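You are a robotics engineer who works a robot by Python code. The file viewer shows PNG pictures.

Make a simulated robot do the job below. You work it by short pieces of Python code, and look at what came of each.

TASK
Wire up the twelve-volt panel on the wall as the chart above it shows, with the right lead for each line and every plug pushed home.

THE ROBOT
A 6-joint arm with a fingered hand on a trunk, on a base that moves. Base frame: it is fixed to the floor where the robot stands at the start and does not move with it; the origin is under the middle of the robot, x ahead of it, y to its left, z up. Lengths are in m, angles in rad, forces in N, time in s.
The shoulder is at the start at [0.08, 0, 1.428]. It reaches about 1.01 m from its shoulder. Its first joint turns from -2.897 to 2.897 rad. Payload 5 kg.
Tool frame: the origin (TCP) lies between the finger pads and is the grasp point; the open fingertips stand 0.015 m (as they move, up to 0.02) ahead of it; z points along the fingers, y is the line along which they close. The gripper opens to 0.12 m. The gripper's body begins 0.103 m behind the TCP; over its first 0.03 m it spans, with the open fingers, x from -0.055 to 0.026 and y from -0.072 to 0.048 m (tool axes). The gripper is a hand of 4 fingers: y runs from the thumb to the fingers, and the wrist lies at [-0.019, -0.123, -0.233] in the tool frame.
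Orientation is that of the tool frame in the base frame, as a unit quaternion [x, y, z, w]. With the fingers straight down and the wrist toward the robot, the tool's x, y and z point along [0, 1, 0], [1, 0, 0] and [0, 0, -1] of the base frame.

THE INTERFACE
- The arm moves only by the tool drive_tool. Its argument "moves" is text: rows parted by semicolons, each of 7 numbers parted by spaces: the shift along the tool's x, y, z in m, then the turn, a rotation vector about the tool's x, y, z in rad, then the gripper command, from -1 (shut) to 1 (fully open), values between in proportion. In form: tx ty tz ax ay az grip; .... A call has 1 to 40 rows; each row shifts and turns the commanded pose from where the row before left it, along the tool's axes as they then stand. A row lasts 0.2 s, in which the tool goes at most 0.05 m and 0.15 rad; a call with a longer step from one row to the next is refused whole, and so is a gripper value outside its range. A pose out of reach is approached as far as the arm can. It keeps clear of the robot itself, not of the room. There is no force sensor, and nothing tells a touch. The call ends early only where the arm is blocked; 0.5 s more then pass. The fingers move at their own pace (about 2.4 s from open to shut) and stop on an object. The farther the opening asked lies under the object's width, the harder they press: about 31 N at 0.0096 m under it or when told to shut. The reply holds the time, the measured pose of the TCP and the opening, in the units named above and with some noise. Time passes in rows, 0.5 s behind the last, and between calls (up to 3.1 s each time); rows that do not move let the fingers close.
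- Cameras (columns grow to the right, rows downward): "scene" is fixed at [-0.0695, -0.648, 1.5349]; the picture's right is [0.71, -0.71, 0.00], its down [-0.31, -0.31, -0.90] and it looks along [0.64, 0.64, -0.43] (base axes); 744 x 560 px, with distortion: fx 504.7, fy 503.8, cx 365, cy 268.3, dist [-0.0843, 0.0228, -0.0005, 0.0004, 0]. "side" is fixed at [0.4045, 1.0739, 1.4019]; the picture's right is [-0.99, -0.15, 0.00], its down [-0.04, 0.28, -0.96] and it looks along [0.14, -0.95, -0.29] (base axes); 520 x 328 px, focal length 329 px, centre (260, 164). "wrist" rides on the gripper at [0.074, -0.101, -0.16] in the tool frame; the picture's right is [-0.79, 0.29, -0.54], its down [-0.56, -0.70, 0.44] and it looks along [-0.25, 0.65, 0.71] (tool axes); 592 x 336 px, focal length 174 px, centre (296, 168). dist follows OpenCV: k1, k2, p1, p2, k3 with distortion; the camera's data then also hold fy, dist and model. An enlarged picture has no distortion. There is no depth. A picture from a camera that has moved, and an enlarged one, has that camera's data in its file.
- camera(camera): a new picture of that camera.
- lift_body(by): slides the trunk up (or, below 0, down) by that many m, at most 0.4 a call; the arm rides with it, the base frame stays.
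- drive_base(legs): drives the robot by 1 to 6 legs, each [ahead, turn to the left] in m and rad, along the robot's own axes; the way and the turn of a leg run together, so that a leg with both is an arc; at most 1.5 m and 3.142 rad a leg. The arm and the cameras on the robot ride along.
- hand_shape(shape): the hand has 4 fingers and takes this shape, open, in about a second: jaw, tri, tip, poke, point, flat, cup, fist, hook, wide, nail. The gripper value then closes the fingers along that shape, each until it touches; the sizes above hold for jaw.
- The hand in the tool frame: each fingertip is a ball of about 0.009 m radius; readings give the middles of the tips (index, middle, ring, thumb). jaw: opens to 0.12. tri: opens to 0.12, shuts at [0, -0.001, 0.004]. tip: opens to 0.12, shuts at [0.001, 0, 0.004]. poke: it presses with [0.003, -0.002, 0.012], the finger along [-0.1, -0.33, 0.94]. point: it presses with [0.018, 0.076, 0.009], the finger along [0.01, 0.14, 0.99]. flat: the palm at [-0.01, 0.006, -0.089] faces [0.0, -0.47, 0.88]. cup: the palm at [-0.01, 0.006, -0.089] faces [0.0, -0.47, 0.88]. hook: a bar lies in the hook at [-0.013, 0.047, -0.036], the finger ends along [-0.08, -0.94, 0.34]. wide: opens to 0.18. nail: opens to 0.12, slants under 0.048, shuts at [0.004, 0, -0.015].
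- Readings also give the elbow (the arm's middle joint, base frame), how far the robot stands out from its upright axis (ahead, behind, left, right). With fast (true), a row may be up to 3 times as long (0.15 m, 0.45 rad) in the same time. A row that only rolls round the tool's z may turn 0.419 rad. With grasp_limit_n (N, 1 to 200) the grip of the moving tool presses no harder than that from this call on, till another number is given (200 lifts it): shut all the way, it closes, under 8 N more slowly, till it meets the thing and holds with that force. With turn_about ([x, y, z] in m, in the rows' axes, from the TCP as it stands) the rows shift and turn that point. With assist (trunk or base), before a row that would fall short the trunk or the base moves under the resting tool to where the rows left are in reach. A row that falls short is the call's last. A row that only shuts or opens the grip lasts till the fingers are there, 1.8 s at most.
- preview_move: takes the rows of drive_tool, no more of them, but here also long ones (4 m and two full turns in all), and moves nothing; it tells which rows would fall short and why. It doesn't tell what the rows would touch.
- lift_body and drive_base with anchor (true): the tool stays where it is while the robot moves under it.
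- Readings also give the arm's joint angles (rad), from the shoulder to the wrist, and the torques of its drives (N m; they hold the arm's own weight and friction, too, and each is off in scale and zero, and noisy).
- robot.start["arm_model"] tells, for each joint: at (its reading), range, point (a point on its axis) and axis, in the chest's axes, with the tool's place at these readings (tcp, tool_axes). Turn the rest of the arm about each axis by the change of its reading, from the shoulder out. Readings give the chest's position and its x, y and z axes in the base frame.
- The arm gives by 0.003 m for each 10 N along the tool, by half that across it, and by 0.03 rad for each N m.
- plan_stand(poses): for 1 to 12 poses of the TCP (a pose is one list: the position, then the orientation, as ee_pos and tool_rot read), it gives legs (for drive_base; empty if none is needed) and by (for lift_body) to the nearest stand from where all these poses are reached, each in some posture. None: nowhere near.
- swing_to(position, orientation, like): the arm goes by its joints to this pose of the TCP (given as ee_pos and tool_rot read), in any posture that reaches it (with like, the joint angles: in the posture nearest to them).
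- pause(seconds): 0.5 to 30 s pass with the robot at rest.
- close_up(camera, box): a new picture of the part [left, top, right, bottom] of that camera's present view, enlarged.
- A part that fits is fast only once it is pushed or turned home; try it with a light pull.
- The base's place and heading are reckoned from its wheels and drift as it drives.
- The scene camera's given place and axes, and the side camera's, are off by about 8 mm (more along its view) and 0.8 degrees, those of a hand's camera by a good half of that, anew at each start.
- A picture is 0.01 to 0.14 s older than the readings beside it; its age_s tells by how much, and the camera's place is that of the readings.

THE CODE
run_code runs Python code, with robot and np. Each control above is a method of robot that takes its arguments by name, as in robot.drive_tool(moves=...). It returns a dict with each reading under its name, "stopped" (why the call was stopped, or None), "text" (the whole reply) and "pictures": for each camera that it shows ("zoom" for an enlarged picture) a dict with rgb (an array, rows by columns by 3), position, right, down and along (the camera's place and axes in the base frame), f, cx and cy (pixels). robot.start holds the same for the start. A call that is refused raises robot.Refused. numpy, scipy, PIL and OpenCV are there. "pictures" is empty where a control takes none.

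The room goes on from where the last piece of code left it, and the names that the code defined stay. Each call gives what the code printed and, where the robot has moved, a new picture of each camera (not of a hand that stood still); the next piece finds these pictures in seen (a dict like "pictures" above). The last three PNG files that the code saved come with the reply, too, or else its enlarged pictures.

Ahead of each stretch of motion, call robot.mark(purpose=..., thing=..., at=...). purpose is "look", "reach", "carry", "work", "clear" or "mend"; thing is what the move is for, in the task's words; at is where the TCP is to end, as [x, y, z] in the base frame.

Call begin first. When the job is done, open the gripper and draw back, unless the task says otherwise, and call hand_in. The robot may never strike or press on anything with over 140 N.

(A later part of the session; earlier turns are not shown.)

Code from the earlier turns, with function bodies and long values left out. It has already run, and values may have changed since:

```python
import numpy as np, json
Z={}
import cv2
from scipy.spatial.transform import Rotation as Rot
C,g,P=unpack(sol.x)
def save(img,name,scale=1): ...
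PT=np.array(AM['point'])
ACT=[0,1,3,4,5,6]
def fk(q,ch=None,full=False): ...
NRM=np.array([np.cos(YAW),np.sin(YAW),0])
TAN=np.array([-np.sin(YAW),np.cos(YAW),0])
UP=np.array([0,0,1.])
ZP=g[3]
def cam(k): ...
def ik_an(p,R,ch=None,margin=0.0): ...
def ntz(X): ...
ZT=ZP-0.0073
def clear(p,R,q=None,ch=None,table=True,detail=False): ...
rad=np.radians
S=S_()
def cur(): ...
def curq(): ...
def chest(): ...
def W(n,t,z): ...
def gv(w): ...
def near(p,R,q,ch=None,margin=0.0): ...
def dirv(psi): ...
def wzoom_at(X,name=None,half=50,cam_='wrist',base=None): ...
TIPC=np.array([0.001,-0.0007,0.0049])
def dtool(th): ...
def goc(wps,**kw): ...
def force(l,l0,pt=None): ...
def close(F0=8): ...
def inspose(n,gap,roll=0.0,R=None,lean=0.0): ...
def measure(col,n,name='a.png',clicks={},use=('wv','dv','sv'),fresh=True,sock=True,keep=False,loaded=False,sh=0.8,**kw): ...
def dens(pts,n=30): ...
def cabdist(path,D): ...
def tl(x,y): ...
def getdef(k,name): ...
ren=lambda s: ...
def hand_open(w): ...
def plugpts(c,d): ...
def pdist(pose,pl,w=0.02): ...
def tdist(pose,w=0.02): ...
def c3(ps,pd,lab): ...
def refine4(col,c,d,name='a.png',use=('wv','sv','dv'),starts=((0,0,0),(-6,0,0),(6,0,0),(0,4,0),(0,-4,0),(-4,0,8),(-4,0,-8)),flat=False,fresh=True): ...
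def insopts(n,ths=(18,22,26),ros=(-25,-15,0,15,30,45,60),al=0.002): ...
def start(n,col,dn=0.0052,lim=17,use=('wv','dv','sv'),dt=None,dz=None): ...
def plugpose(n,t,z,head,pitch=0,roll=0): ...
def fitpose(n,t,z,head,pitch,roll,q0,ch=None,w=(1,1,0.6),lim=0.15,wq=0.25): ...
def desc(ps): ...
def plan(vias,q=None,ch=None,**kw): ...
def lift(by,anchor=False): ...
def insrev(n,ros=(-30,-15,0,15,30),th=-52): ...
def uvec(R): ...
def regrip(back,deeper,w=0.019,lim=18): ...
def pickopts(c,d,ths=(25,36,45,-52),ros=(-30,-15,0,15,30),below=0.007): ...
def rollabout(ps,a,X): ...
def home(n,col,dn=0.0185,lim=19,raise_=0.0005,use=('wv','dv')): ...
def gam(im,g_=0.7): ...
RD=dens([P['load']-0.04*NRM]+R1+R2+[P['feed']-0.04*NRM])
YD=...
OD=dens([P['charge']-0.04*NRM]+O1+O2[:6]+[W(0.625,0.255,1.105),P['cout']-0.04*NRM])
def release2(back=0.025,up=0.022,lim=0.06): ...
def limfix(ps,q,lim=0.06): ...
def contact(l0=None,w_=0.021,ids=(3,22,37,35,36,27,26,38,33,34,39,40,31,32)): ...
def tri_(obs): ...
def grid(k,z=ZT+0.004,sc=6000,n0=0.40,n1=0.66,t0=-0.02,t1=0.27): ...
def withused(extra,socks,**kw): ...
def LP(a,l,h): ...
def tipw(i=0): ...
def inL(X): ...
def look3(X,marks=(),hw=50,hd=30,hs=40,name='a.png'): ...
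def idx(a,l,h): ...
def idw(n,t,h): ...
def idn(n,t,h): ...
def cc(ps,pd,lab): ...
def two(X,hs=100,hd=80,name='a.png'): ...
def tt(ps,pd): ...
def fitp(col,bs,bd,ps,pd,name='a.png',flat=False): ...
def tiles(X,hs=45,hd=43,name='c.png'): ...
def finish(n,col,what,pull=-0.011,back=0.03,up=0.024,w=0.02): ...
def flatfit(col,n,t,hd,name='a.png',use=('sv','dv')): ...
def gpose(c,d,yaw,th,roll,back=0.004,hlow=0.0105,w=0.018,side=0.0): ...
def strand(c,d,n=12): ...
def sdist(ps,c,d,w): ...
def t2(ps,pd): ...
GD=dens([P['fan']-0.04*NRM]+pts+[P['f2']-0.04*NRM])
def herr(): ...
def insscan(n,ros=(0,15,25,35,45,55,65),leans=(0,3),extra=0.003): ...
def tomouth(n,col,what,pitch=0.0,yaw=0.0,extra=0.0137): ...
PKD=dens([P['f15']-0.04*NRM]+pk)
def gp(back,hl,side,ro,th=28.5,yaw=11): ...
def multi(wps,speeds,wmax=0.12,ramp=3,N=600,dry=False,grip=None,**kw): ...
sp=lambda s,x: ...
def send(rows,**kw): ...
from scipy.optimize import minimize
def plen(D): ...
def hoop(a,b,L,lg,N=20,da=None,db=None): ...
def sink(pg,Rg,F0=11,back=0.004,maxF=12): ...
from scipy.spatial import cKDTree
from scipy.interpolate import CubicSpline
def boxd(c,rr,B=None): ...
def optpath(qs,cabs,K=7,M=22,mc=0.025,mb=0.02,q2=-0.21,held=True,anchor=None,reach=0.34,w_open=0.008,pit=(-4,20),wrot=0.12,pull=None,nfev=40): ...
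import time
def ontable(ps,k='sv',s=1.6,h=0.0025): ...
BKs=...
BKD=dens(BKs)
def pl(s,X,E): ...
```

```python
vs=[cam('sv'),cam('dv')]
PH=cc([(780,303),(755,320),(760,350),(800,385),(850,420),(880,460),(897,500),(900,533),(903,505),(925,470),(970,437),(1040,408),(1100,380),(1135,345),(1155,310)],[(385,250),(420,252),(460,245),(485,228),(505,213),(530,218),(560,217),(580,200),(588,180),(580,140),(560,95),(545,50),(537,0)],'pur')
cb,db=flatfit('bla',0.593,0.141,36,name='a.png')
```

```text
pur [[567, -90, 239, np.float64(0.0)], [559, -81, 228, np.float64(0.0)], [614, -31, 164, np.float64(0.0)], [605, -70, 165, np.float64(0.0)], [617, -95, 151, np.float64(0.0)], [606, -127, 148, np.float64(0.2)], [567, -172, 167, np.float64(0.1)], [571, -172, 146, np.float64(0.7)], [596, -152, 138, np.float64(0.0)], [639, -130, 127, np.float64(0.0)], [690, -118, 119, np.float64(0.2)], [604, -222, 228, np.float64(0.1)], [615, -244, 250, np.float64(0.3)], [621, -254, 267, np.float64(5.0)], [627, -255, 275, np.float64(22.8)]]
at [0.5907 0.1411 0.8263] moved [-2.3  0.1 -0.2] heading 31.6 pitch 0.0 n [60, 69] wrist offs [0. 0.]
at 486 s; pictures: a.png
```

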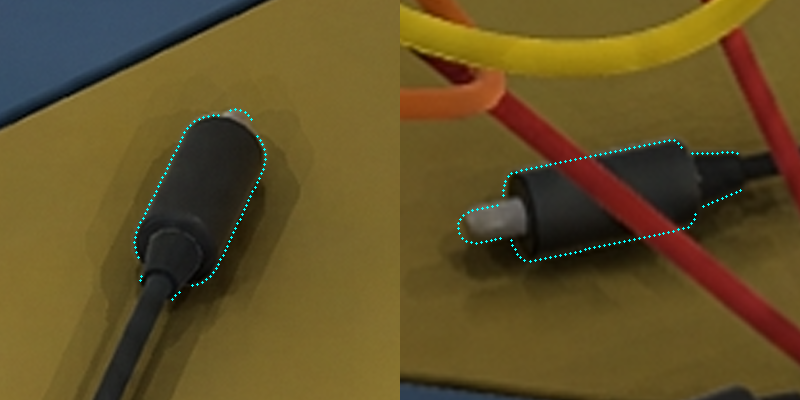

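```python
def ccm(ps,pd,lab,vs_=None,N=60):
    a,b=vs if vs_ is None else vs_
    def rs(p,n):
        p=np.array(p,float);s=np.r_[0,np.cumsum(np.linalg.norm(np.diff(p,axis=0),axis=1))];return CubicSpline(s,p,bc_type='natural')(np.linspace(0,s[-1],n))
    def rays(v,u): 
        d_=v['along']+((u[:,:1]-v['cx'])/v['f'])*v['right']+((u[:,1:]-v['cy'])/v['f'])*v['down'];return d_/np.linalg.norm(d_,axis=1)[:,None]
    A_=rays(a,rs(ps,N)/1.6);B_=rays(b,rs(pd,N)/2.2);w=a['position']-b['position']
    ab=A_@B_.T;aw=(A_@w)[:,None];bw=(B_@w)[None];s=(ab*bw-aw)/(1-ab**2);t=(bw-ab*aw)/(1-ab**2)
    Xa=a['position']+s[...,None]*A_[:,None];Xb=b['position']+t[...,None]*B_[None];E=np.linalg.norm(Xa-Xb,axis=2);X=(Xa+Xb)/2
    C=np.full((N,N),1e9);C[0,0]=0;bk={}
    for i in range(N):
        for j in range(N):
            for di,dj in ((1,0),(0,1),(1,1)):
                if i>=di and j>=dj:
                    c_=C[i-di,j-dj]+E[i,j]**2*300+np.linalg.norm(X[i,j]-X[i-di,j-dj])
                    if c_<C[i,j]: C[i,j]=c_;bk[i,j]=(i-di,j-dj)
    k=(N-1,N-1);o=[k]
    while k!=(0,0): k=bk[k];o.append(k)
    o=o[::-1];Y=np.array([X[k] for k in o]);print(lab,'len',plen(Y).round(3),'maxerr',max(E[k] for k in o).round(4),[(ntz(x)*1000).round(0).astype(int).tolist() for x in Y[::6]]);return Y
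wzoom_at(W(0.58,-0.14,1.03),'sv',half=95,cam_='scene');wzoom_at(W(0.58,-0.14,1.03),'dv',half=60,cam_='side')
save(gam(Z['sv']['rgb']),'a.png',1.6);save(gam(Z['dv']['rgb']),'b.png',2.2);vs=[cam('sv'),cam('dv')]
```

```text
at 486 s; pictures: a.png, b.png
```

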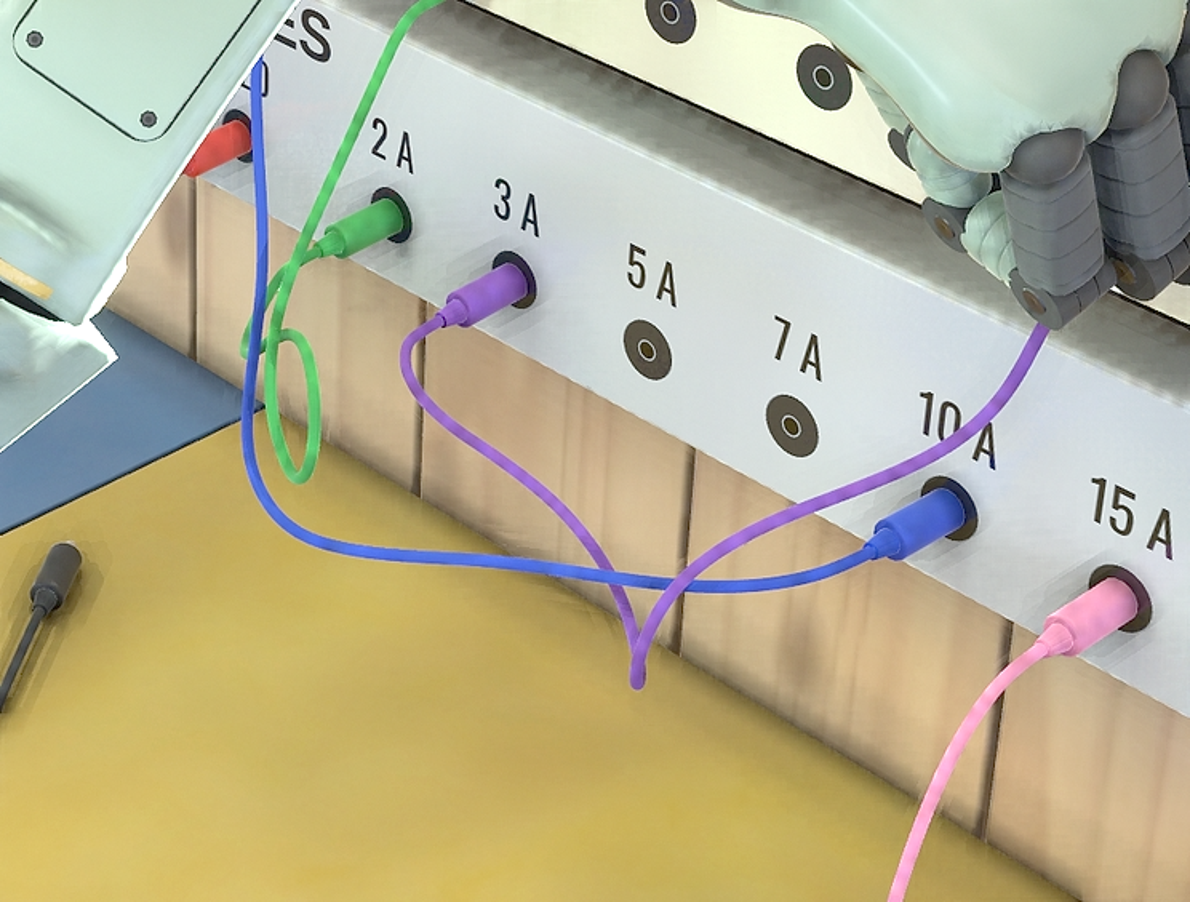

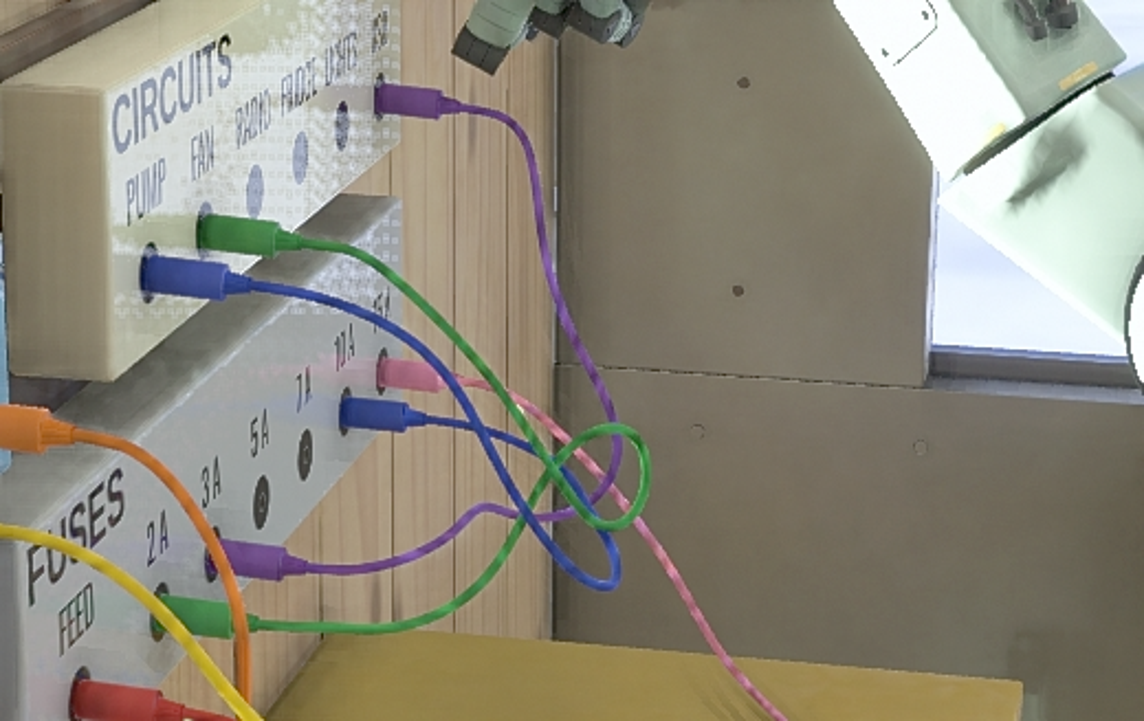

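```python
PH=ccm([(440,322),(410,345),(410,380),(440,418),(500,460),(560,507),(605,565),(630,625),(637,665),(637,684),(641,655),(662,605),(705,560),(780,517),(870,483),(945,447),(1000,400),(1043,332)],[(305,568),(350,569),(400,560),(440,540),(470,515),(487,507),(515,514),(555,516),(590,503),(611,475),(617,440),(605,395),(580,350),(555,295),(540,220),(532,160)],'pur')
PUD=dens(np.array([P['f3']-0.04*NRM]+list(PH[::3])+[W(0.62,-0.255,1.105),P['usb']-0.04*NRM]))
BH=ccm([(868,550),(810,575),(730,587),(640,580),(540,567),(440,557),(350,550),(295,532),(260,490),(247,420),(255,330),(262,230),(257,130),(257,62)],[(425,420),(470,425),(520,440),(555,465),(590,505),(612,548),(615,575),(602,586),(572,572),(535,530),(500,465),(465,400),(420,350),(360,313),(300,293),(280,289)],'blu')
BLD=dens(np.array([P['f10']-0.04*NRM]+list(BH[::3])+[P['pump']-0.04*NRM]))
BL2=(BKs[-1]+0.026*dirv(rad(42)),dirv(rad(42)))
for th in (28,30,32):
  for yaw,roll in ((0,-2),(0,3),(10,0),(15,3)):
    pg,Rg=gpose(cb,db,yaw,th,roll,back=0.0045,hlow=0.0095,w=0.02);Ts=[(pg,Rg),(pg+0.02*UP,Rg)]
    sol=[q for q in ik_an(pg,Rg,chest(),0.05) if q[5]<0]
    print(th,yaw,roll,[q[ACT].round(2) for q in sol],'red',cabdist(Ts,RD),'gre',cabdist(Ts,GD),'blu',cabdist(Ts,BLD),'ora',cabdist(Ts,OD),'box',[clear(*T,sol[0],chest(),table=False,detail=True) for T in Ts][0] if sol else None,pdist(Ts[0],BL2))
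```

```text
pur len 0.398 maxerr 0.0169 [[656, -1, 982], [631, -10, 981], [614, -44, 981], [610, -87, 979], [605, -123, 970], [591, -153, 957], [570, -173, 966], [569, -178, 996], [585, -191, 1019], [602, -212, 1039], [613, -235, 1059], [621, -253, 1086]]
blu len 0.404 maxerr 0.0443 [[656, -190, 984], [619, -180, 984], [595, -157, 983], [577, -129, 982], [559, -98, 977], [545, -63, 969], [546, -25, 976], [563, -4, 1001], [575, 4, 1029], [586, 18, 1059], [601, 37, 1086], [616, 44, 1091], [633, 56, 1092]]
28 0 -2 [array([-0.4 , -0.02,  1.63, -0.67, -1.12,  1.72])] red [0.023, 0.017] gre [0.081, 0.066] blu [0.118, 0.103] ora [0.104, 0.098] box (np.float64(0.09495622754731146), (np.int64(8), np.int64(18))) (16.1, 22)
28 0 3 [array([-0.36, -0.01,  1.66, -0.56, -1.14,  1.66])] red [0.023, 0.018] gre [0.079, 0.063] blu [0.116, 0.102] ora [0.101, 0.095] box (np.float64(0.09232190179662718), (np.int64(8), np.int64(18))) (19.5, 22)
28 10 0 [array([-0.31, -0.05,  1.68, -0.49, -1.  ,  1.46])] red [0.032, 0.028] gre [0.077, 0.061] blu [0.113, 0.098] ora [0.121, 0.115] box (np.float64(0.08841120645576706), (np.int64(8), np.int64(18))) (22.7, 22)
28 15 3 [array([-0.25, -0.05,  1.7 , -0.34, -0.98,  1.27])] red [0.037, 0.032] gre [0.076, 0.059] blu [0.108, 0.093] ora [0.127, 0.12] box (np.float64(0.08414503550139238), (np.int64(8), np.int64(18))) (27.8, 22)
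30 0 -2 [array([-0.4 , -0.03,  1.64, -0.68, -1.08,  1.75])] red [0.024, 0.019] gre [0.082, 0.067] blu [0.118, 0.104] ora [0.11, 0.104] box (np.float64(0.09678630265837657), (np.int64(8), np.int64(18))) (16.2, 22)
30 0 3 [array([-0.35, -0.03,  1.66, -0.56, -1.1 ,  1.69])] red [0.025, 0.02] gre [0.08, 0.064] blu [0.117, 0.103] ora [0.107, 0.101] box (np.float64(0.09431308551019932), (np.int64(8), np.int64(18))) (19.5, 22)
30 10 0 [array([-0.3 , -0.07,  1.68, -0.49, -0.95,  1.47])] red [0.034, 0.029] gre [0.078, 0.062] blu [0.114, 0.099] ora [0.127, 0.121] box (np.float64(0.09003255951310038), (np.int64(8), np.int64(18))) (22.8, 22)
30 15 3 [array([-0.24, -0.07,  1.7 , -0.32, -0.94,  1.28])] red [0.039, 0.033] gre [0.076, 0.059] blu [0.108, 0.094] ora [0.132, 0.126] box (np.float64(0.0856718293999802), (np.int64(8), np.int64(18))) (27.9, 22)
32 0 -2 [array([-0.39, -0.05,  1.64, -0.69, -1.04,  1.78])] red [0.026, 0.021] gre [0.083, 0.068] blu [0.119, 0.105] ora [0.116, 0.11] box (np.float64(0.09869038738305308), (np.int64(8), np.int64(18))) (16.2, 22)
32 0 3 [array([-0.35, -0.04,  1.67, -0.57, -1.06,  1.71])] red [0.026, 0.021] gre [0.081, 0.065] blu [0.117, 0.103] ora [0.113, 0.106] box (np.float64(0.09638186823432894), (np.int64(8), np.int64(18))) (19.4, 22)
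32 10 0 [array([-0.3 , -0.08,  1.68, -0.49, -0.91,  1.49])] red [0.036, 0.031] gre [0.079, 0.062] blu [0.115, 0.101] ora [0.133, 0.127] box (np.float64(0.09175094472673641), (np.int64(8), np.int64(18))) (22.9, 22)
32 15 3 [array([-0.23, -0.08,  1.7 , -0.31, -0.89,  1.29])] red [0.04, 0.034] gre [0.077, 0.06] blu [0.108, 0.095] ora [0.138, 0.132] box (np.float64(0.08730945032283303), (np.int64(8), np.int64(18))) (28.0, 22)
at 486 s; pictures: none, as the robot has not moved
```

```python
S.th=rad(31);S.dt=dtool(S.th);S.ct=TIPC+0.005*S.dt+0.005*np.array([-np.sin(S.th),0,np.cos(S.th)])
for ro in (-10,-5,0,5):
    Ts=[inspose('f7',g_,roll=rad(ro)) for g_ in (0.018,0.002,-0.012)]
    print(ro,'blue',cabdist(Ts,BLD),'pur',cabdist(Ts,PUD),'gre',cabdist(Ts,GD))
insscan('f7',ros=(-15,-10,-5,0,5,10))
pg,Rg=gpose(cb,db,3,31,-1,back=0.0045,hlow=0.0095,w=0.02);A=(pg+0.018*UP,Rg);qA=[q for q in ik_an(*A,chest(),0.05) if q[5]<0][0]
q=curq();qs=[q]
for vv in [(0.55,-0.2,1.14,10,0,0),(0.48,-0.05,1.10,20,0,0),(0.50,0.09,0.99,25,0,0),(0.54,0.11,0.89,32,0,0)]:
    q,_=fitpose(*vv,q);qs.append(q);print(q[ACT].round(2))
CAB=[GD,RD,OD,YD,PUD,BLD,PKD]
v=optpath(qs+[qA],CAB,held=False,w_open=0.02,mc=0.025,K=8,M=26)
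```

```text
-10 blue [0.004, 0.008, 0.016] pur [0.014, 0.015, 0.022] gre [0.011, 0.007, -0.002]
-5 blue [0.001, 0.006, 0.014] pur [0.015, 0.015, 0.022] gre [0.021, 0.017, 0.009]
0 blue [-0.001, 0.004, 0.012] pur [0.014, 0.016, 0.02] gre [0.03, 0.028, 0.02]
5 blue [-0.004, 0.002, 0.011] pur [0.011, 0.012, 0.015] gre [0.04, 0.039, 0.032]
f7 lean 0  | -15: 5(3,22) | -10: 4(3,22) | -5: 9(27,0) | 0: 9(27,0) | 5: 5(25,14) | 10: 0(25,14)
f7 lean 3  | -15: 7(3,23) | -10: 6(3,23) | -5: 9(27,0) | 0: 8(25,14) | 5: 3(25,14) | 10: -2(25,14)
[ 0.43  0.21  2.39 -0.27 -1.81  0.97]
[-0.37 -0.23  2.42 -1.18 -1.56  1.43]
[-0.42 -0.2   2.29 -0.65 -1.55  1.57]
[-0.35 -0.18  1.98 -0.57 -1.21  1.59]
[ 0.36  0.48  1.97 -0.54 -1.82  1.15] [ 0.644 -0.257  1.141] head -6 pitch -6 roll -0 cab 30(35) box 26(35)
[ 0.3   0.38  2.09 -0.59 -1.82  1.21] [ 0.615 -0.227  1.13 ] head -7 pitch -3 roll -1 cab 24(35) box 39(35)
[ 0.24  0.27  2.19 -0.64 -1.81  1.26] [ 0.586 -0.198  1.114] head -8 pitch -2 roll -2 cab 44(27) box 71(27)
[ 0.17  0.16  2.26 -0.67 -1.79  1.33] [ 0.561 -0.169  1.092] head -7 pitch -1 roll -2 cab 69(35) box 105(27)
[ 0.11  0.05  2.3  -0.69 -1.76  1.39] [ 0.538 -0.14   1.068] head -6 pitch -1 roll -2 cab 59(22) box 139(25)
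[ 0.04 -0.04  2.32 -0.69 -1.72  1.46] [ 0.518 -0.112  1.043] head -3 pitch -1 roll -2 cab 29(22) box 154(27)
[-0.04 -0.12  2.32 -0.69 -1.68  1.52] [ 0.505 -0.082  1.017] head -0 pitch -2 roll -1 cab 24(37) box 159(37)
[-0.11 -0.17  2.29 -0.67 -1.63  1.59] [ 0.5   -0.051  0.99 ] head 3 pitch -2 roll 0 cab 31(36) box 155(36)
[-0.18 -0.2   2.23 -0.66 -1.57  1.64] [ 0.503 -0.019  0.964] head 7 pitch -2 roll 1 cab 30(27) box 140(35)
[-0.24 -0.2   2.16 -0.64 -1.49  1.68] [0.512 0.013 0.938] head 12 pitch -1 roll 2 cab 24(25) box 114(35)
[-0.28 -0.19  2.07 -0.63 -1.4   1.69] [0.527 0.045 0.913] head 17 pitch -1 roll 1 cab 28(24) box 89(35)
[-0.32 -0.15  1.96 -0.62 -1.29  1.69] [0.547 0.077 0.889] head 23 pitch -1 roll 1 cab 39(8) box 65(35)
[-0.35 -0.11  1.84 -0.61 -1.18  1.67] [0.569 0.109 0.865] head 29 pitch -0 roll -0 cab 43(22) box 41(35)
[-0.36 -0.06  1.71 -0.61 -1.06  1.65] [0.591 0.142 0.842] head 35 pitch 0 roll -1 cab 23(19) box 19(35)
at 486 s; pictures: none, as the robot has not moved
```

```python
robot.mark(purpose='reach',thing='black lead: first plug',at=pg.round(3).tolist())
path=multi(v+[A],lambda s,x:0.03,grip=gv(0.02),wmax=0.13)
c1,d1=refine4('bla',cb,db,use=('wv','dv'),flat=True,starts=((0,0,0),(2,0,0),(-2,0,0),(0,1.5,0),(0,-1.5,0)))
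m=(tipw(0)+tipw(3))/2;print('along',(c1-m)@d1*1000,'lat',(c1-m)@np.cross(UP,d1)*1000)
```

```text
rows 21 max joint step 0.08 limit margin 0.19 clearance 0.021 (row,sphere,box (20, 30, 6)) q_end [-0.36 -0.06  0.    1.71 -0.61 -1.06  1.65]
t=490.4 ntz [0.5933 0.1418 0.8295] open 0.0211 err mm [ 2.2  0.7 -2.4] rot [-11.   3.  -5.] tips [0.0039, 0.0208, -0.0152] [0.0034, -0.0204, -0.0168]
at [0.5898 0.1396 0.8266] moved [-0.9 -1.5  0.2] heading 30.9 pitch -0.1 n [47, 37] wrist offs [-1.   0.2]
along 0.8938042657532137 lat 0.22284993934231923
at 490 s; pictures: scene, wrist, side, a.png
```

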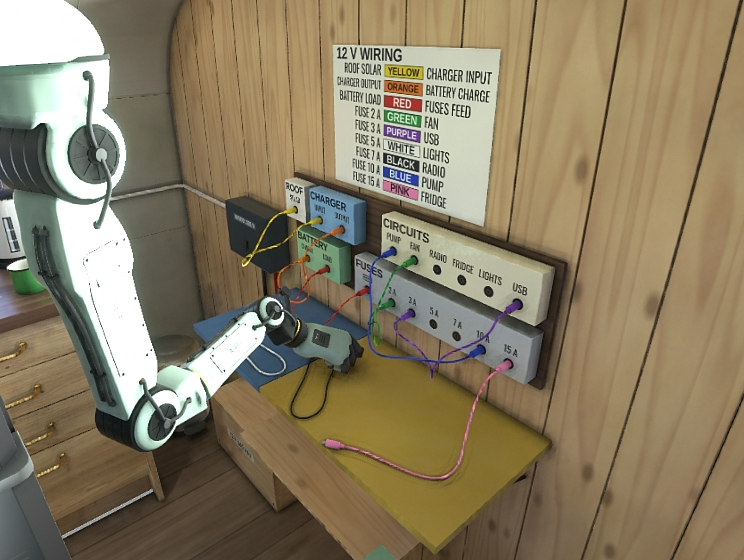

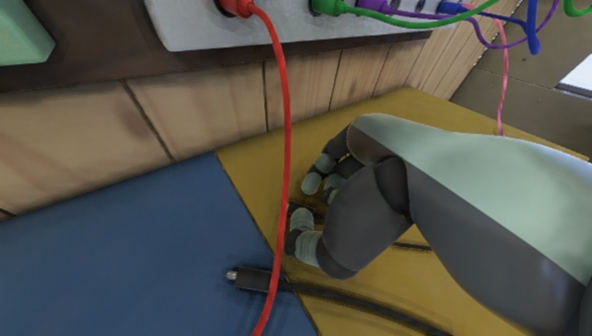

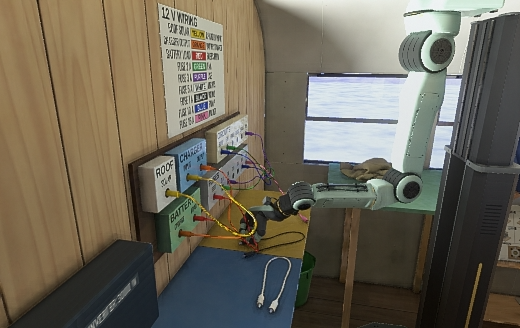

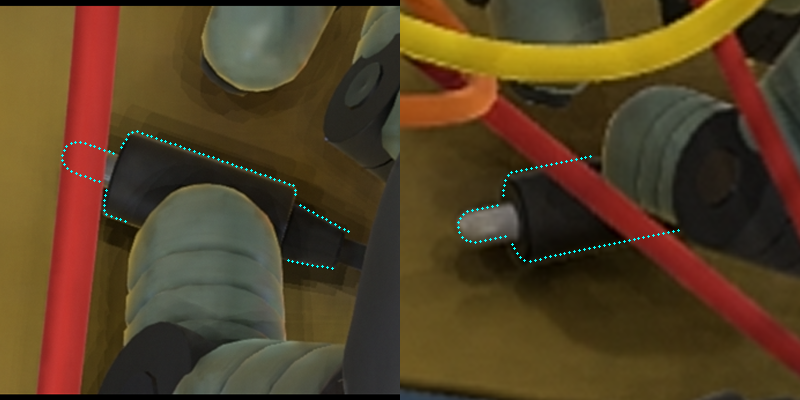

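```python
pg,Rg=gpose(c1,d1,3,31,-1,back=0.007,hlow=0.0098,w=0.02)
def sink(pg,Rg,col,F0=11,back=0.005,maxF=11,use=('wv','dv','sv')):
    S.L0=S.log[-1];S.pg=(pg,Rg)
    goc([(pg+0.008*UP,Rg),(pg,Rg)],vmax=0.010,ramp=2,settle=0,force=True)
    F=force(S.log[-1],S.L0)[0];hs=[(tipw(i)[2]-ZP)*1000 for i in (0,3)];print('force',F,'tips over axis',np.round(hs,1))
    S.dt=dtool(S.th);S.ct=TIPC+back*S.dt+Rg.T@np.array([0,0,-0.0055])
    if np.linalg.norm(F)<maxF and np.mean(hs)<5.8: close(F0);return measure(col,None,loaded=True,use=use)
    contact();look3(pg+Rg@S.ct)
f=sink(pg,Rg,'bla',use=('wv','dv'))
```

```text
rows 3 max joint step 0.03 limit margin 0.86 clearance 0.003 (row,sphere,box (2, 30, 6)) q_end [-0.37 -0.06  0.    1.66 -0.63 -1.03  1.7 ]
t=491.4 ntz [0.5882 0.1394 0.8146] open 0.0212 err mm [0.1 1.2 0.4] rot [-3.  4. -6.] tips [0.0039, 0.0208, -0.0152] [0.0028, -0.0205, -0.0178]
force [ 1.1 -0.4 -5. ] tips over axis [3.5 4.4]
t=492.5 ntz [0.5884 0.1396 0.8143] open 0.0096 tips [0.0048, 0.012, -0.0154] [0.0045, -0.016, -0.0171]
force [ 0.8 -1.8 -4.4] tips over plug axis mm [3.7, 4.5]
others []
dir [0.76  0.647 0.062] hand err [ 0.4 -0.4  0.8] n [60, 46] sd tip [0.35 1.01 0.66] tip-sock mm None
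plug centre from tips mm: along 6.2 side -0.0 below 5.5 tips apart 28.1 tilt 27.3
at 493 s; pictures: scene, wrist, side, a.png
```

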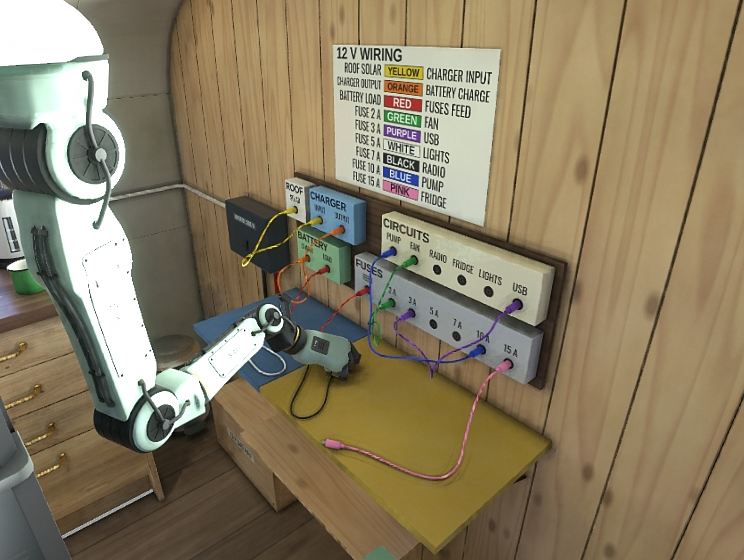

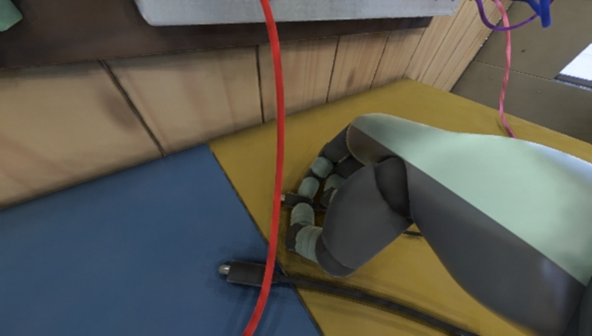

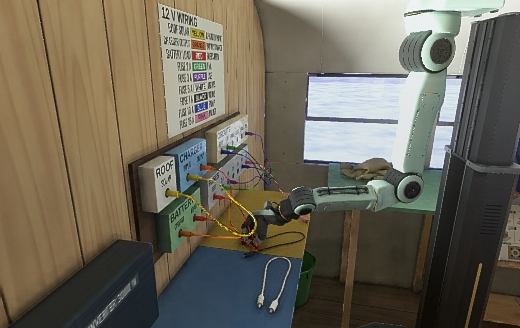

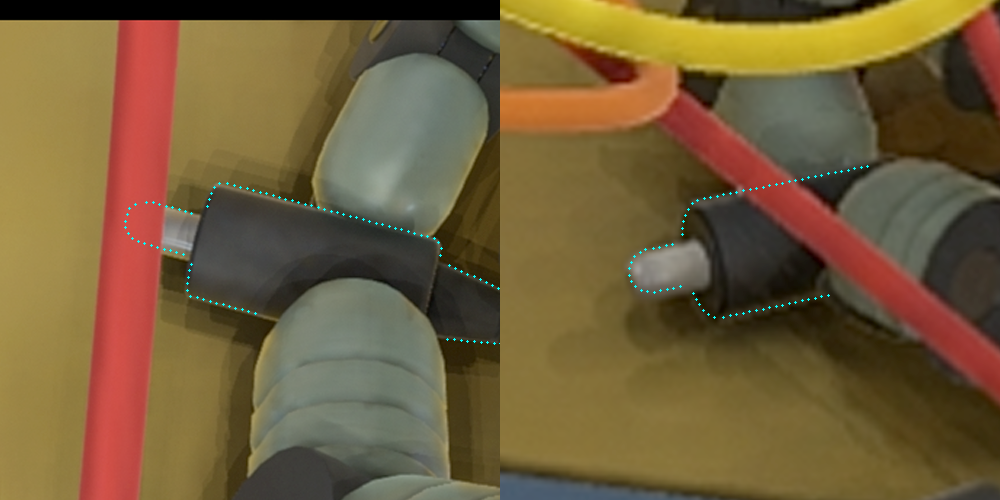

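```python
def skew(v): return np.array([[0,-v[2],v[1]],[v[2],0,-v[0]],[-v[1],v[0],0]])
class Lead:
    def __init__(s,pts,root,N=18,lg=0.103,mp=0.25,mu=0.4):
        """pts: rest curve on the table from the held plug's relief to the other relief; root: (x,Rframe) at rest, frame x along the cable"""
        pts=np.array(pts);u=np.r_[0,np.cumsum(np.linalg.norm(np.diff(pts,axis=0),axis=1))];X=CubicSpline(u,pts,bc_type='natural')(np.linspace(0,u[-1],N+1))
        s.N=N;s.h=np.r_[np.linalg.norm(np.diff(X,axis=0),axis=1),0.026,0.02];T=np.diff(X,axis=0);hd=np.unwrap(np.r_[np.arctan2(root[1][1,0],root[1][0,0]),np.arctan2(T[:,1],T[:,0])])
        s.t0=np.zeros((N+1,3));s.t0[:N,2]=np.diff(hd);s.t=s.t0.copy();s.k=lg**3/s.h[0]*np.array([0.8,1,1])
        s.w=np.r_[np.full(N,s.h[0]),mp,0];s.r=np.r_[np.full(N,0.0025),0.007,0.007];s.mu=mu;s.X=s.fk(s.t,root)[0];s.Nf=s.w.copy();s.obs=None
    def fk(s,t,root):
        Q=Rot.from_rotvec(t).as_matrix();R=root[1];Rs=[R]
        for q in Q: R=R@q;Rs.append(R)
        Rs=np.array(Rs);D=np.vstack([Rs[1:,:,0],Rs[-1:,:,0]])*s.h[:,None];return root[0]+np.cumsum(D,0),Rs
    def en(s,x,root):
        t=x.reshape(-1,3);X,Rs=s.fk(t,root);G=np.zeros_like(X);E=0.5*(s.k*(t-s.t0)**2).sum()+(s.w*X[:,2]).sum();G[:,2]+=s.w
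        a=ZT+s.r-X[:,2];b=X@NRM-0.39+s.r;pen=np.minimum(a,b);on=pen>0;K=60.;E+=0.5*K*(pen[on]**2).sum();top=on&(a<=b);fr=on&(a>b)
        G[top,2]-=K*a[top];G[fr]+=K*b[fr,None]*NRM;s.Nn=np.where(top,K*a,0)
        if s.obs is not None:
            dd,ii=s.obs.query(X);m=dd<0.014
            if m.any(): E+=0.5*10*((0.014-dd[m])**2).sum();G[m]-=10*((0.014-dd[m])/dd[m])[:,None]*(X[m]-s.obs.data[ii[m]])
        dx=(X-s.X)[:,:2];l=np.sqrt((dx**2).sum(1)+1e-7);E+=(s.mu*s.Nf*l).sum()+0.02*(dx**2).sum();G[:,:2]+=(s.mu*s.Nf/l)[:,None]*dx+0.04*dx
        Fs=np.cumsum(G[::-1],0)[::-1];Ms=np.cumsum(np.cross(X,G)[::-1],0)[::-1];J=np.vstack([root[0],X[:-2]])
        tau=np.einsum('nji,nj->ni',Rs[:-1],Ms[:-1]-np.cross(J,Fs[:-1]));th=np.linalg.norm(t,axis=1)[:,None]+1e-9
        c1_=np.cross(t,tau);g_=tau-(1-np.cos(th))/th**2*c1_+(th-np.sin(th))/th**3*np.cross(t,c1_)
        return E*1e3,(g_+s.k*(t-s.t0)).ravel()*1e3
    def step(s,root):
        r=minimize(s.en,s.t.ravel(),args=(root,),jac=True,method='L-BFGS-B',options=dict(maxiter=400,maxcor=30));s.t=r.x.reshape(-1,3);s.en(r.x,root)
        s.X=s.fk(s.t,root)[0];s.Nf=0.5*s.Nf*(s.Nn>0)+0.5*s.Nn;s.M=(s.k*(s.t-s.t0))[0];return s.X
def rootof(pose,F0): return pose[0]+pose[1]@(S.ct-0.026*S.dt),pose[1]@F0
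def simcarry(pts,path,obs=None,p0=None,col=(0,0,0),im=None,**kw):
    p0=S.cmd if p0 is None else p0;d=p0[1]@S.dt;x=-d;z=UP-x*x[2];z/=np.linalg.norm(z);F0=p0[1].T@np.c_[x,np.cross(z,x),z]
    L=Lead(np.vstack([rootof(p0,F0)[0]*[1,1,0]+[0,0,pts[0][2]],pts]),rootof(p0,F0),**kw);L.obs=None if obs is None else cKDTree(np.vstack(obs));out=[]
    for ps in path:
        r=rootof(ps,F0);X=L.step(r);out.append(np.vstack([r[0],X]))
    return out,L
def drawsim(outs,name='a.png',extra=()):
    ims=[]
    for out in outs:
        im=np.full((560,700,3),255,np.uint8);f_=lambda X:np.c_[350-(X@TAN-0.04)*900,(0.72-X@NRM)*900].astype(np.int32);g_=lambda X:np.c_[350-(X@TAN-0.04)*900,560-(X[:,2]-0.7)*400].astype(np.int32)
        cv2.line(im,(0,297),(700,297),(200,160,0),1);cv2.line(im,(0,24),(700,24),(120,120,120),1);cv2.line(im,(0,512),(700,512),(200,160,0),1)
        for D,c_ in extra: cv2.polylines(im,[f_(D)],False,c_,2)
        for i,X in enumerate(out):
            if i%3==0 or i==len(out)-1:
                k=int(200-200*i/(len(out)-1));cv2.polylines(im,[f_(X)],False,(k,k,k),1+(i==len(out)-1));cv2.circle(im,tuple(f_(X)[-2].tolist()),4,(k,k,k),-1);cv2.polylines(im,[g_(X)],False,(k,k,k),1)
        ims.append(im)
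    save(np.hstack(ims),name)
B=inspose('f7',0.016,roll=rad(-2),lean=rad(1.5));qB=[q for q in ik_an(*B,chest(),0.05) if q[5]<0][0]
q=curq();qs=[q]
for vv in [(0.545,0.07,0.875,28,0,0),(0.51,-0.03,0.93,20,5,0),(0.51,-0.11,1.0,8,8,0),(0.57,-0.125,1.025,0,5,0)]:
    q,_=fitpose(*vv,q);qs.append(q);print(q[ACT].round(2))
v=optpath(qs+[qB],CAB,mc=0.016,K=8,M=26,pit=(-2,14))
path=multi(v+[B],lambda s,x:0.012,dry=True)
t0=time.time();o1,L1=simcarry(BKs[1:],path,obs=[BLD,PUD]);o2,L2=simcarry(BKs[1:],path,obs=[BLD,PUD],mu=0.8,mp=0.4);print(time.time()-t0)
EX=[(BLD,(0,0,255)),(PUD,(150,0,200)),(GD,(0,180,0)),(RD,(255,0,0)),(PKD,(255,130,180)),(BKD,(150,150,0))]
drawsim([o1,o2],extra=EX)
```

```text
[-0.25 -0.2   1.95 -0.57 -1.15  1.6 ]
[ 0.01 -0.33  2.18 -0.47 -1.1   1.48]
[ 0.19 -0.27  2.32 -0.44 -1.25  1.44]
[ 0.13 -0.03  2.2  -0.57 -1.49  1.5 ]
[-0.37 -0.05  1.66 -0.64 -1.04  1.7 ] [0.589 0.144 0.827] head 37 pitch 4 roll -1 cab 27(19) box 1(45)
[-0.36 -0.1   1.76 -0.7  -1.14  1.75] [0.574 0.108 0.846] head 31 pitch 3 roll -3 cab 55(19) box 20(45)
[-0.35 -0.14  1.84 -0.76 -1.23  1.79] [0.557 0.072 0.866] head 25 pitch 3 roll -5 cab 47(8) box 40(45)
[-0.33 -0.17  1.91 -0.81 -1.32  1.82] [0.542 0.037 0.886] head 19 pitch 3 roll -7 cab 28(8) box 59(45)
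[-0.29 -0.19  1.98 -0.85 -1.39  1.84] [0.529 0.002 0.906] head 13 pitch 3 roll -8 cab 27(8) box 79(45)
[-0.25 -0.2   2.03 -0.88 -1.45  1.83] [ 0.518 -0.031  0.925] head 7 pitch 4 roll -9 cab 34(38) box 99(45)
[-0.19 -0.2   2.08 -0.9  -1.49  1.81] [ 0.511 -0.06   0.945] head 3 pitch 4 roll -10 cab 22(44) box 119(37)
[-0.13 -0.17  2.11 -0.9  -1.52  1.78] [ 0.513 -0.086  0.965] head -1 pitch 5 roll -10 cab 16(44) box 139(37)
[-0.07 -0.13  2.13 -0.89 -1.54  1.73] [ 0.523 -0.107  0.984] head -3 pitch 5 roll -9 cab 17(44) box 135(44)
[-0.02 -0.07  2.13 -0.86 -1.55  1.68] [ 0.54 -0.12  1.  ] head -4 pitch 6 roll -9 cab 16(21) box 113(44)
[ 0.   -0.    2.09 -0.83 -1.57  1.64] [ 0.564 -0.126  1.01 ] head -4 pitch 5 roll -8 cab 16(19) box 93(44)
[ 0.02  0.08  2.02 -0.81 -1.58  1.6 ] [ 0.594 -0.126  1.011] head -4 pitch 4 roll -7 cab 20(38) box 74(44)
[ 0.04  0.15  1.92 -0.76 -1.57  1.59] [ 0.624 -0.126  1.001] head -3 pitch 2 roll -5 cab 16(25) box 45(44)
[ 0.07  0.22  1.81 -0.69 -1.55  1.61] [ 0.653 -0.129  0.984] head -3 pitch 1 roll -2 cab 1(30) box 16(44)
rows 41 max joint step 0.04 limit margin 0.43 clearance 0.005 (row,sphere,box (0, 30, 6)) q_end [ 0.07  0.22  0.    1.81 -0.69 -1.55  1.61]
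5.810098886489868
at 493 s; pictures: a.png
```

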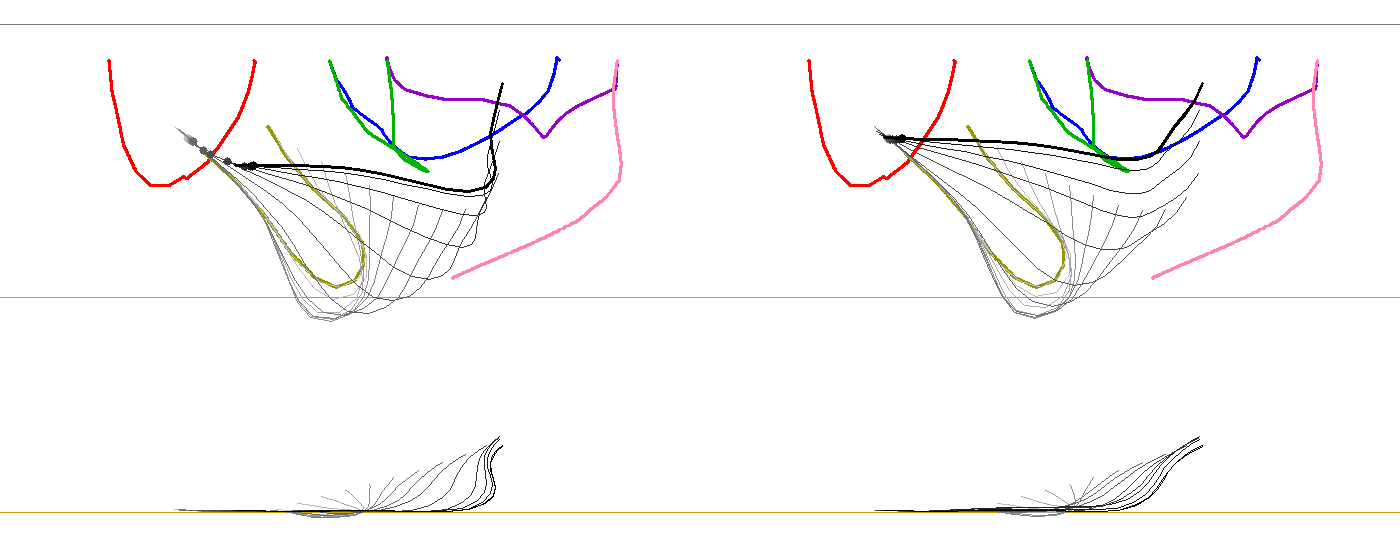

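```python
robot.mark(purpose='carry',thing='black lead: first plug to FUSE 7 A',at=B[0].round(3).tolist())
S.L0=S.log[-1]
v0=[(S.cmd[0]+W(-0.003,-0.006,0.009),S.cmd[1])]
path=multi(v0+v+[B],lambda s,x:0.018 if s<0.7 else 0.014,grasp_limit_n=13)
f=measure('bla','f7')
```

```text
Traceback (most recent call last):
  File "code286", line 13, in multi
    ok=check(path)
  File "code18", line 33, in check
    q2=near(p,R,q)
  File "code18", line 28, in near
    s=ik_an(p,R,chest() if ch is None else ch,margin)
  File "code14", line 5, in ik_an
    c=(D*D-L1*L1-L2*L2)/(2*L1*L2)
           ~~^~~
TypeError: unsupported operand type(s) for *: 'Lead' and 'Lead'
at 493 s; pictures: none, as the robot has not moved
```

```python
L1=np.linalg.norm(PT[3]-PT[1]);L2=np.linalg.norm(PT[5]-PT[3])
q_=near(*fk(curq(),chest())[:2],curq());print(L1,L2,np.abs(q_-curq()).max());assert np.abs(q_-curq()).max()<0.01
robot.mark(purpose='carry',thing='black lead: first plug to FUSE 7 A',at=B[0].round(3).tolist())
S.L0=S.log[-1]
path=multi(v0+v+[B],lambda s,x:0.018 if s<0.7 else 0.014,grasp_limit_n=13)
f=measure('bla','f7')
```

```text
0.40899415643747283 0.34213545563124564 0.00025739660725943025
rows 30 max joint step 0.05 limit margin 0.43 clearance 0.008 (row,sphere,box (0, 30, 6)) q_end [ 0.07  0.22  0.    1.81 -0.69 -1.55  1.61]
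t=499.0 ntz [ 0.6497 -0.131   0.9724] open 0.0073 err mm [-0.9  0.8 -0.5] rot [-3.  4. -9.] tips [0.005, 0.0112, -0.0152] [0.0026, -0.0148, -0.0169]
landmark f10 [-0.4  0. ] [95]
landmark usb [-0.1  0.7] [58]
socket in wrist view (array([0.3, 7.5]), 0.6) others ['lights', 'f5', 'f10_p', 'usb_p']
dir [ 0.999  0.039 -0.016] hand err [ 0.6 -1.4  0.1] n [85, 26] sd tip [0.13 0.24 0.18] tip-sock mm [-16.2  -0.3  -3.2]
plug centre from tips mm: along 6.7 side -0.6 below 6.3 tips apart 26.2 tilt 29.2
at 499 s; pictures: scene, wrist, side, a.png
```

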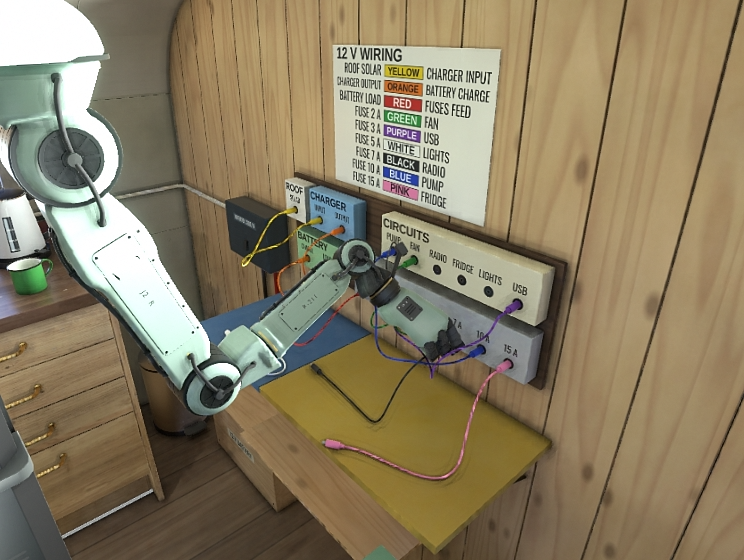

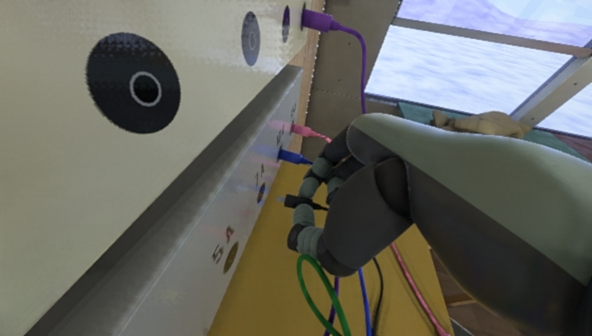

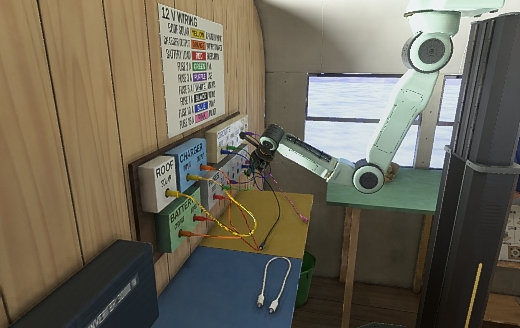

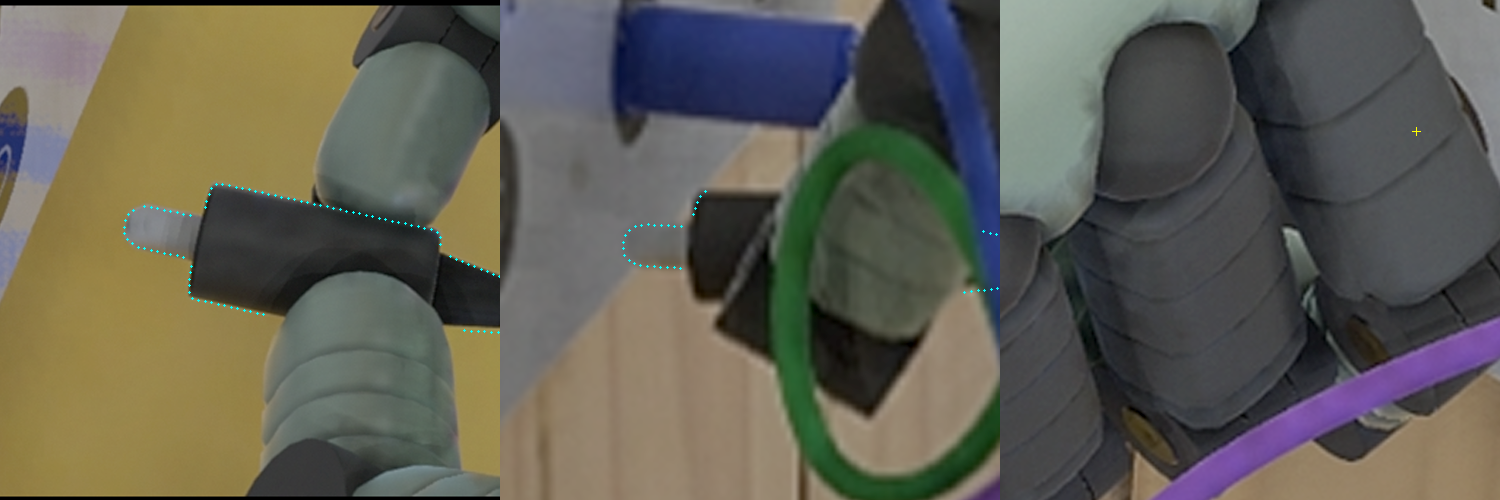

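```python
wzoom_at(W(0.60,-0.05,1.02),'s2',half=80,cam_='scene');wzoom_at(W(0.60,-0.05,1.02),'d2',half=45,cam_='side')
save(gam(Z['s2']['rgb']),'a.png',1.6);save(gam(Z['d2']['rgb']),'b.png',2.2)
r_=robot.close_up(camera='wrist',box=[230,190,490,336]);save(gam(r_['pictures']['zoom']['rgb']),'c.png',1.8)
```

```text
at 499 s; pictures: a.png, b.png, c.png
```

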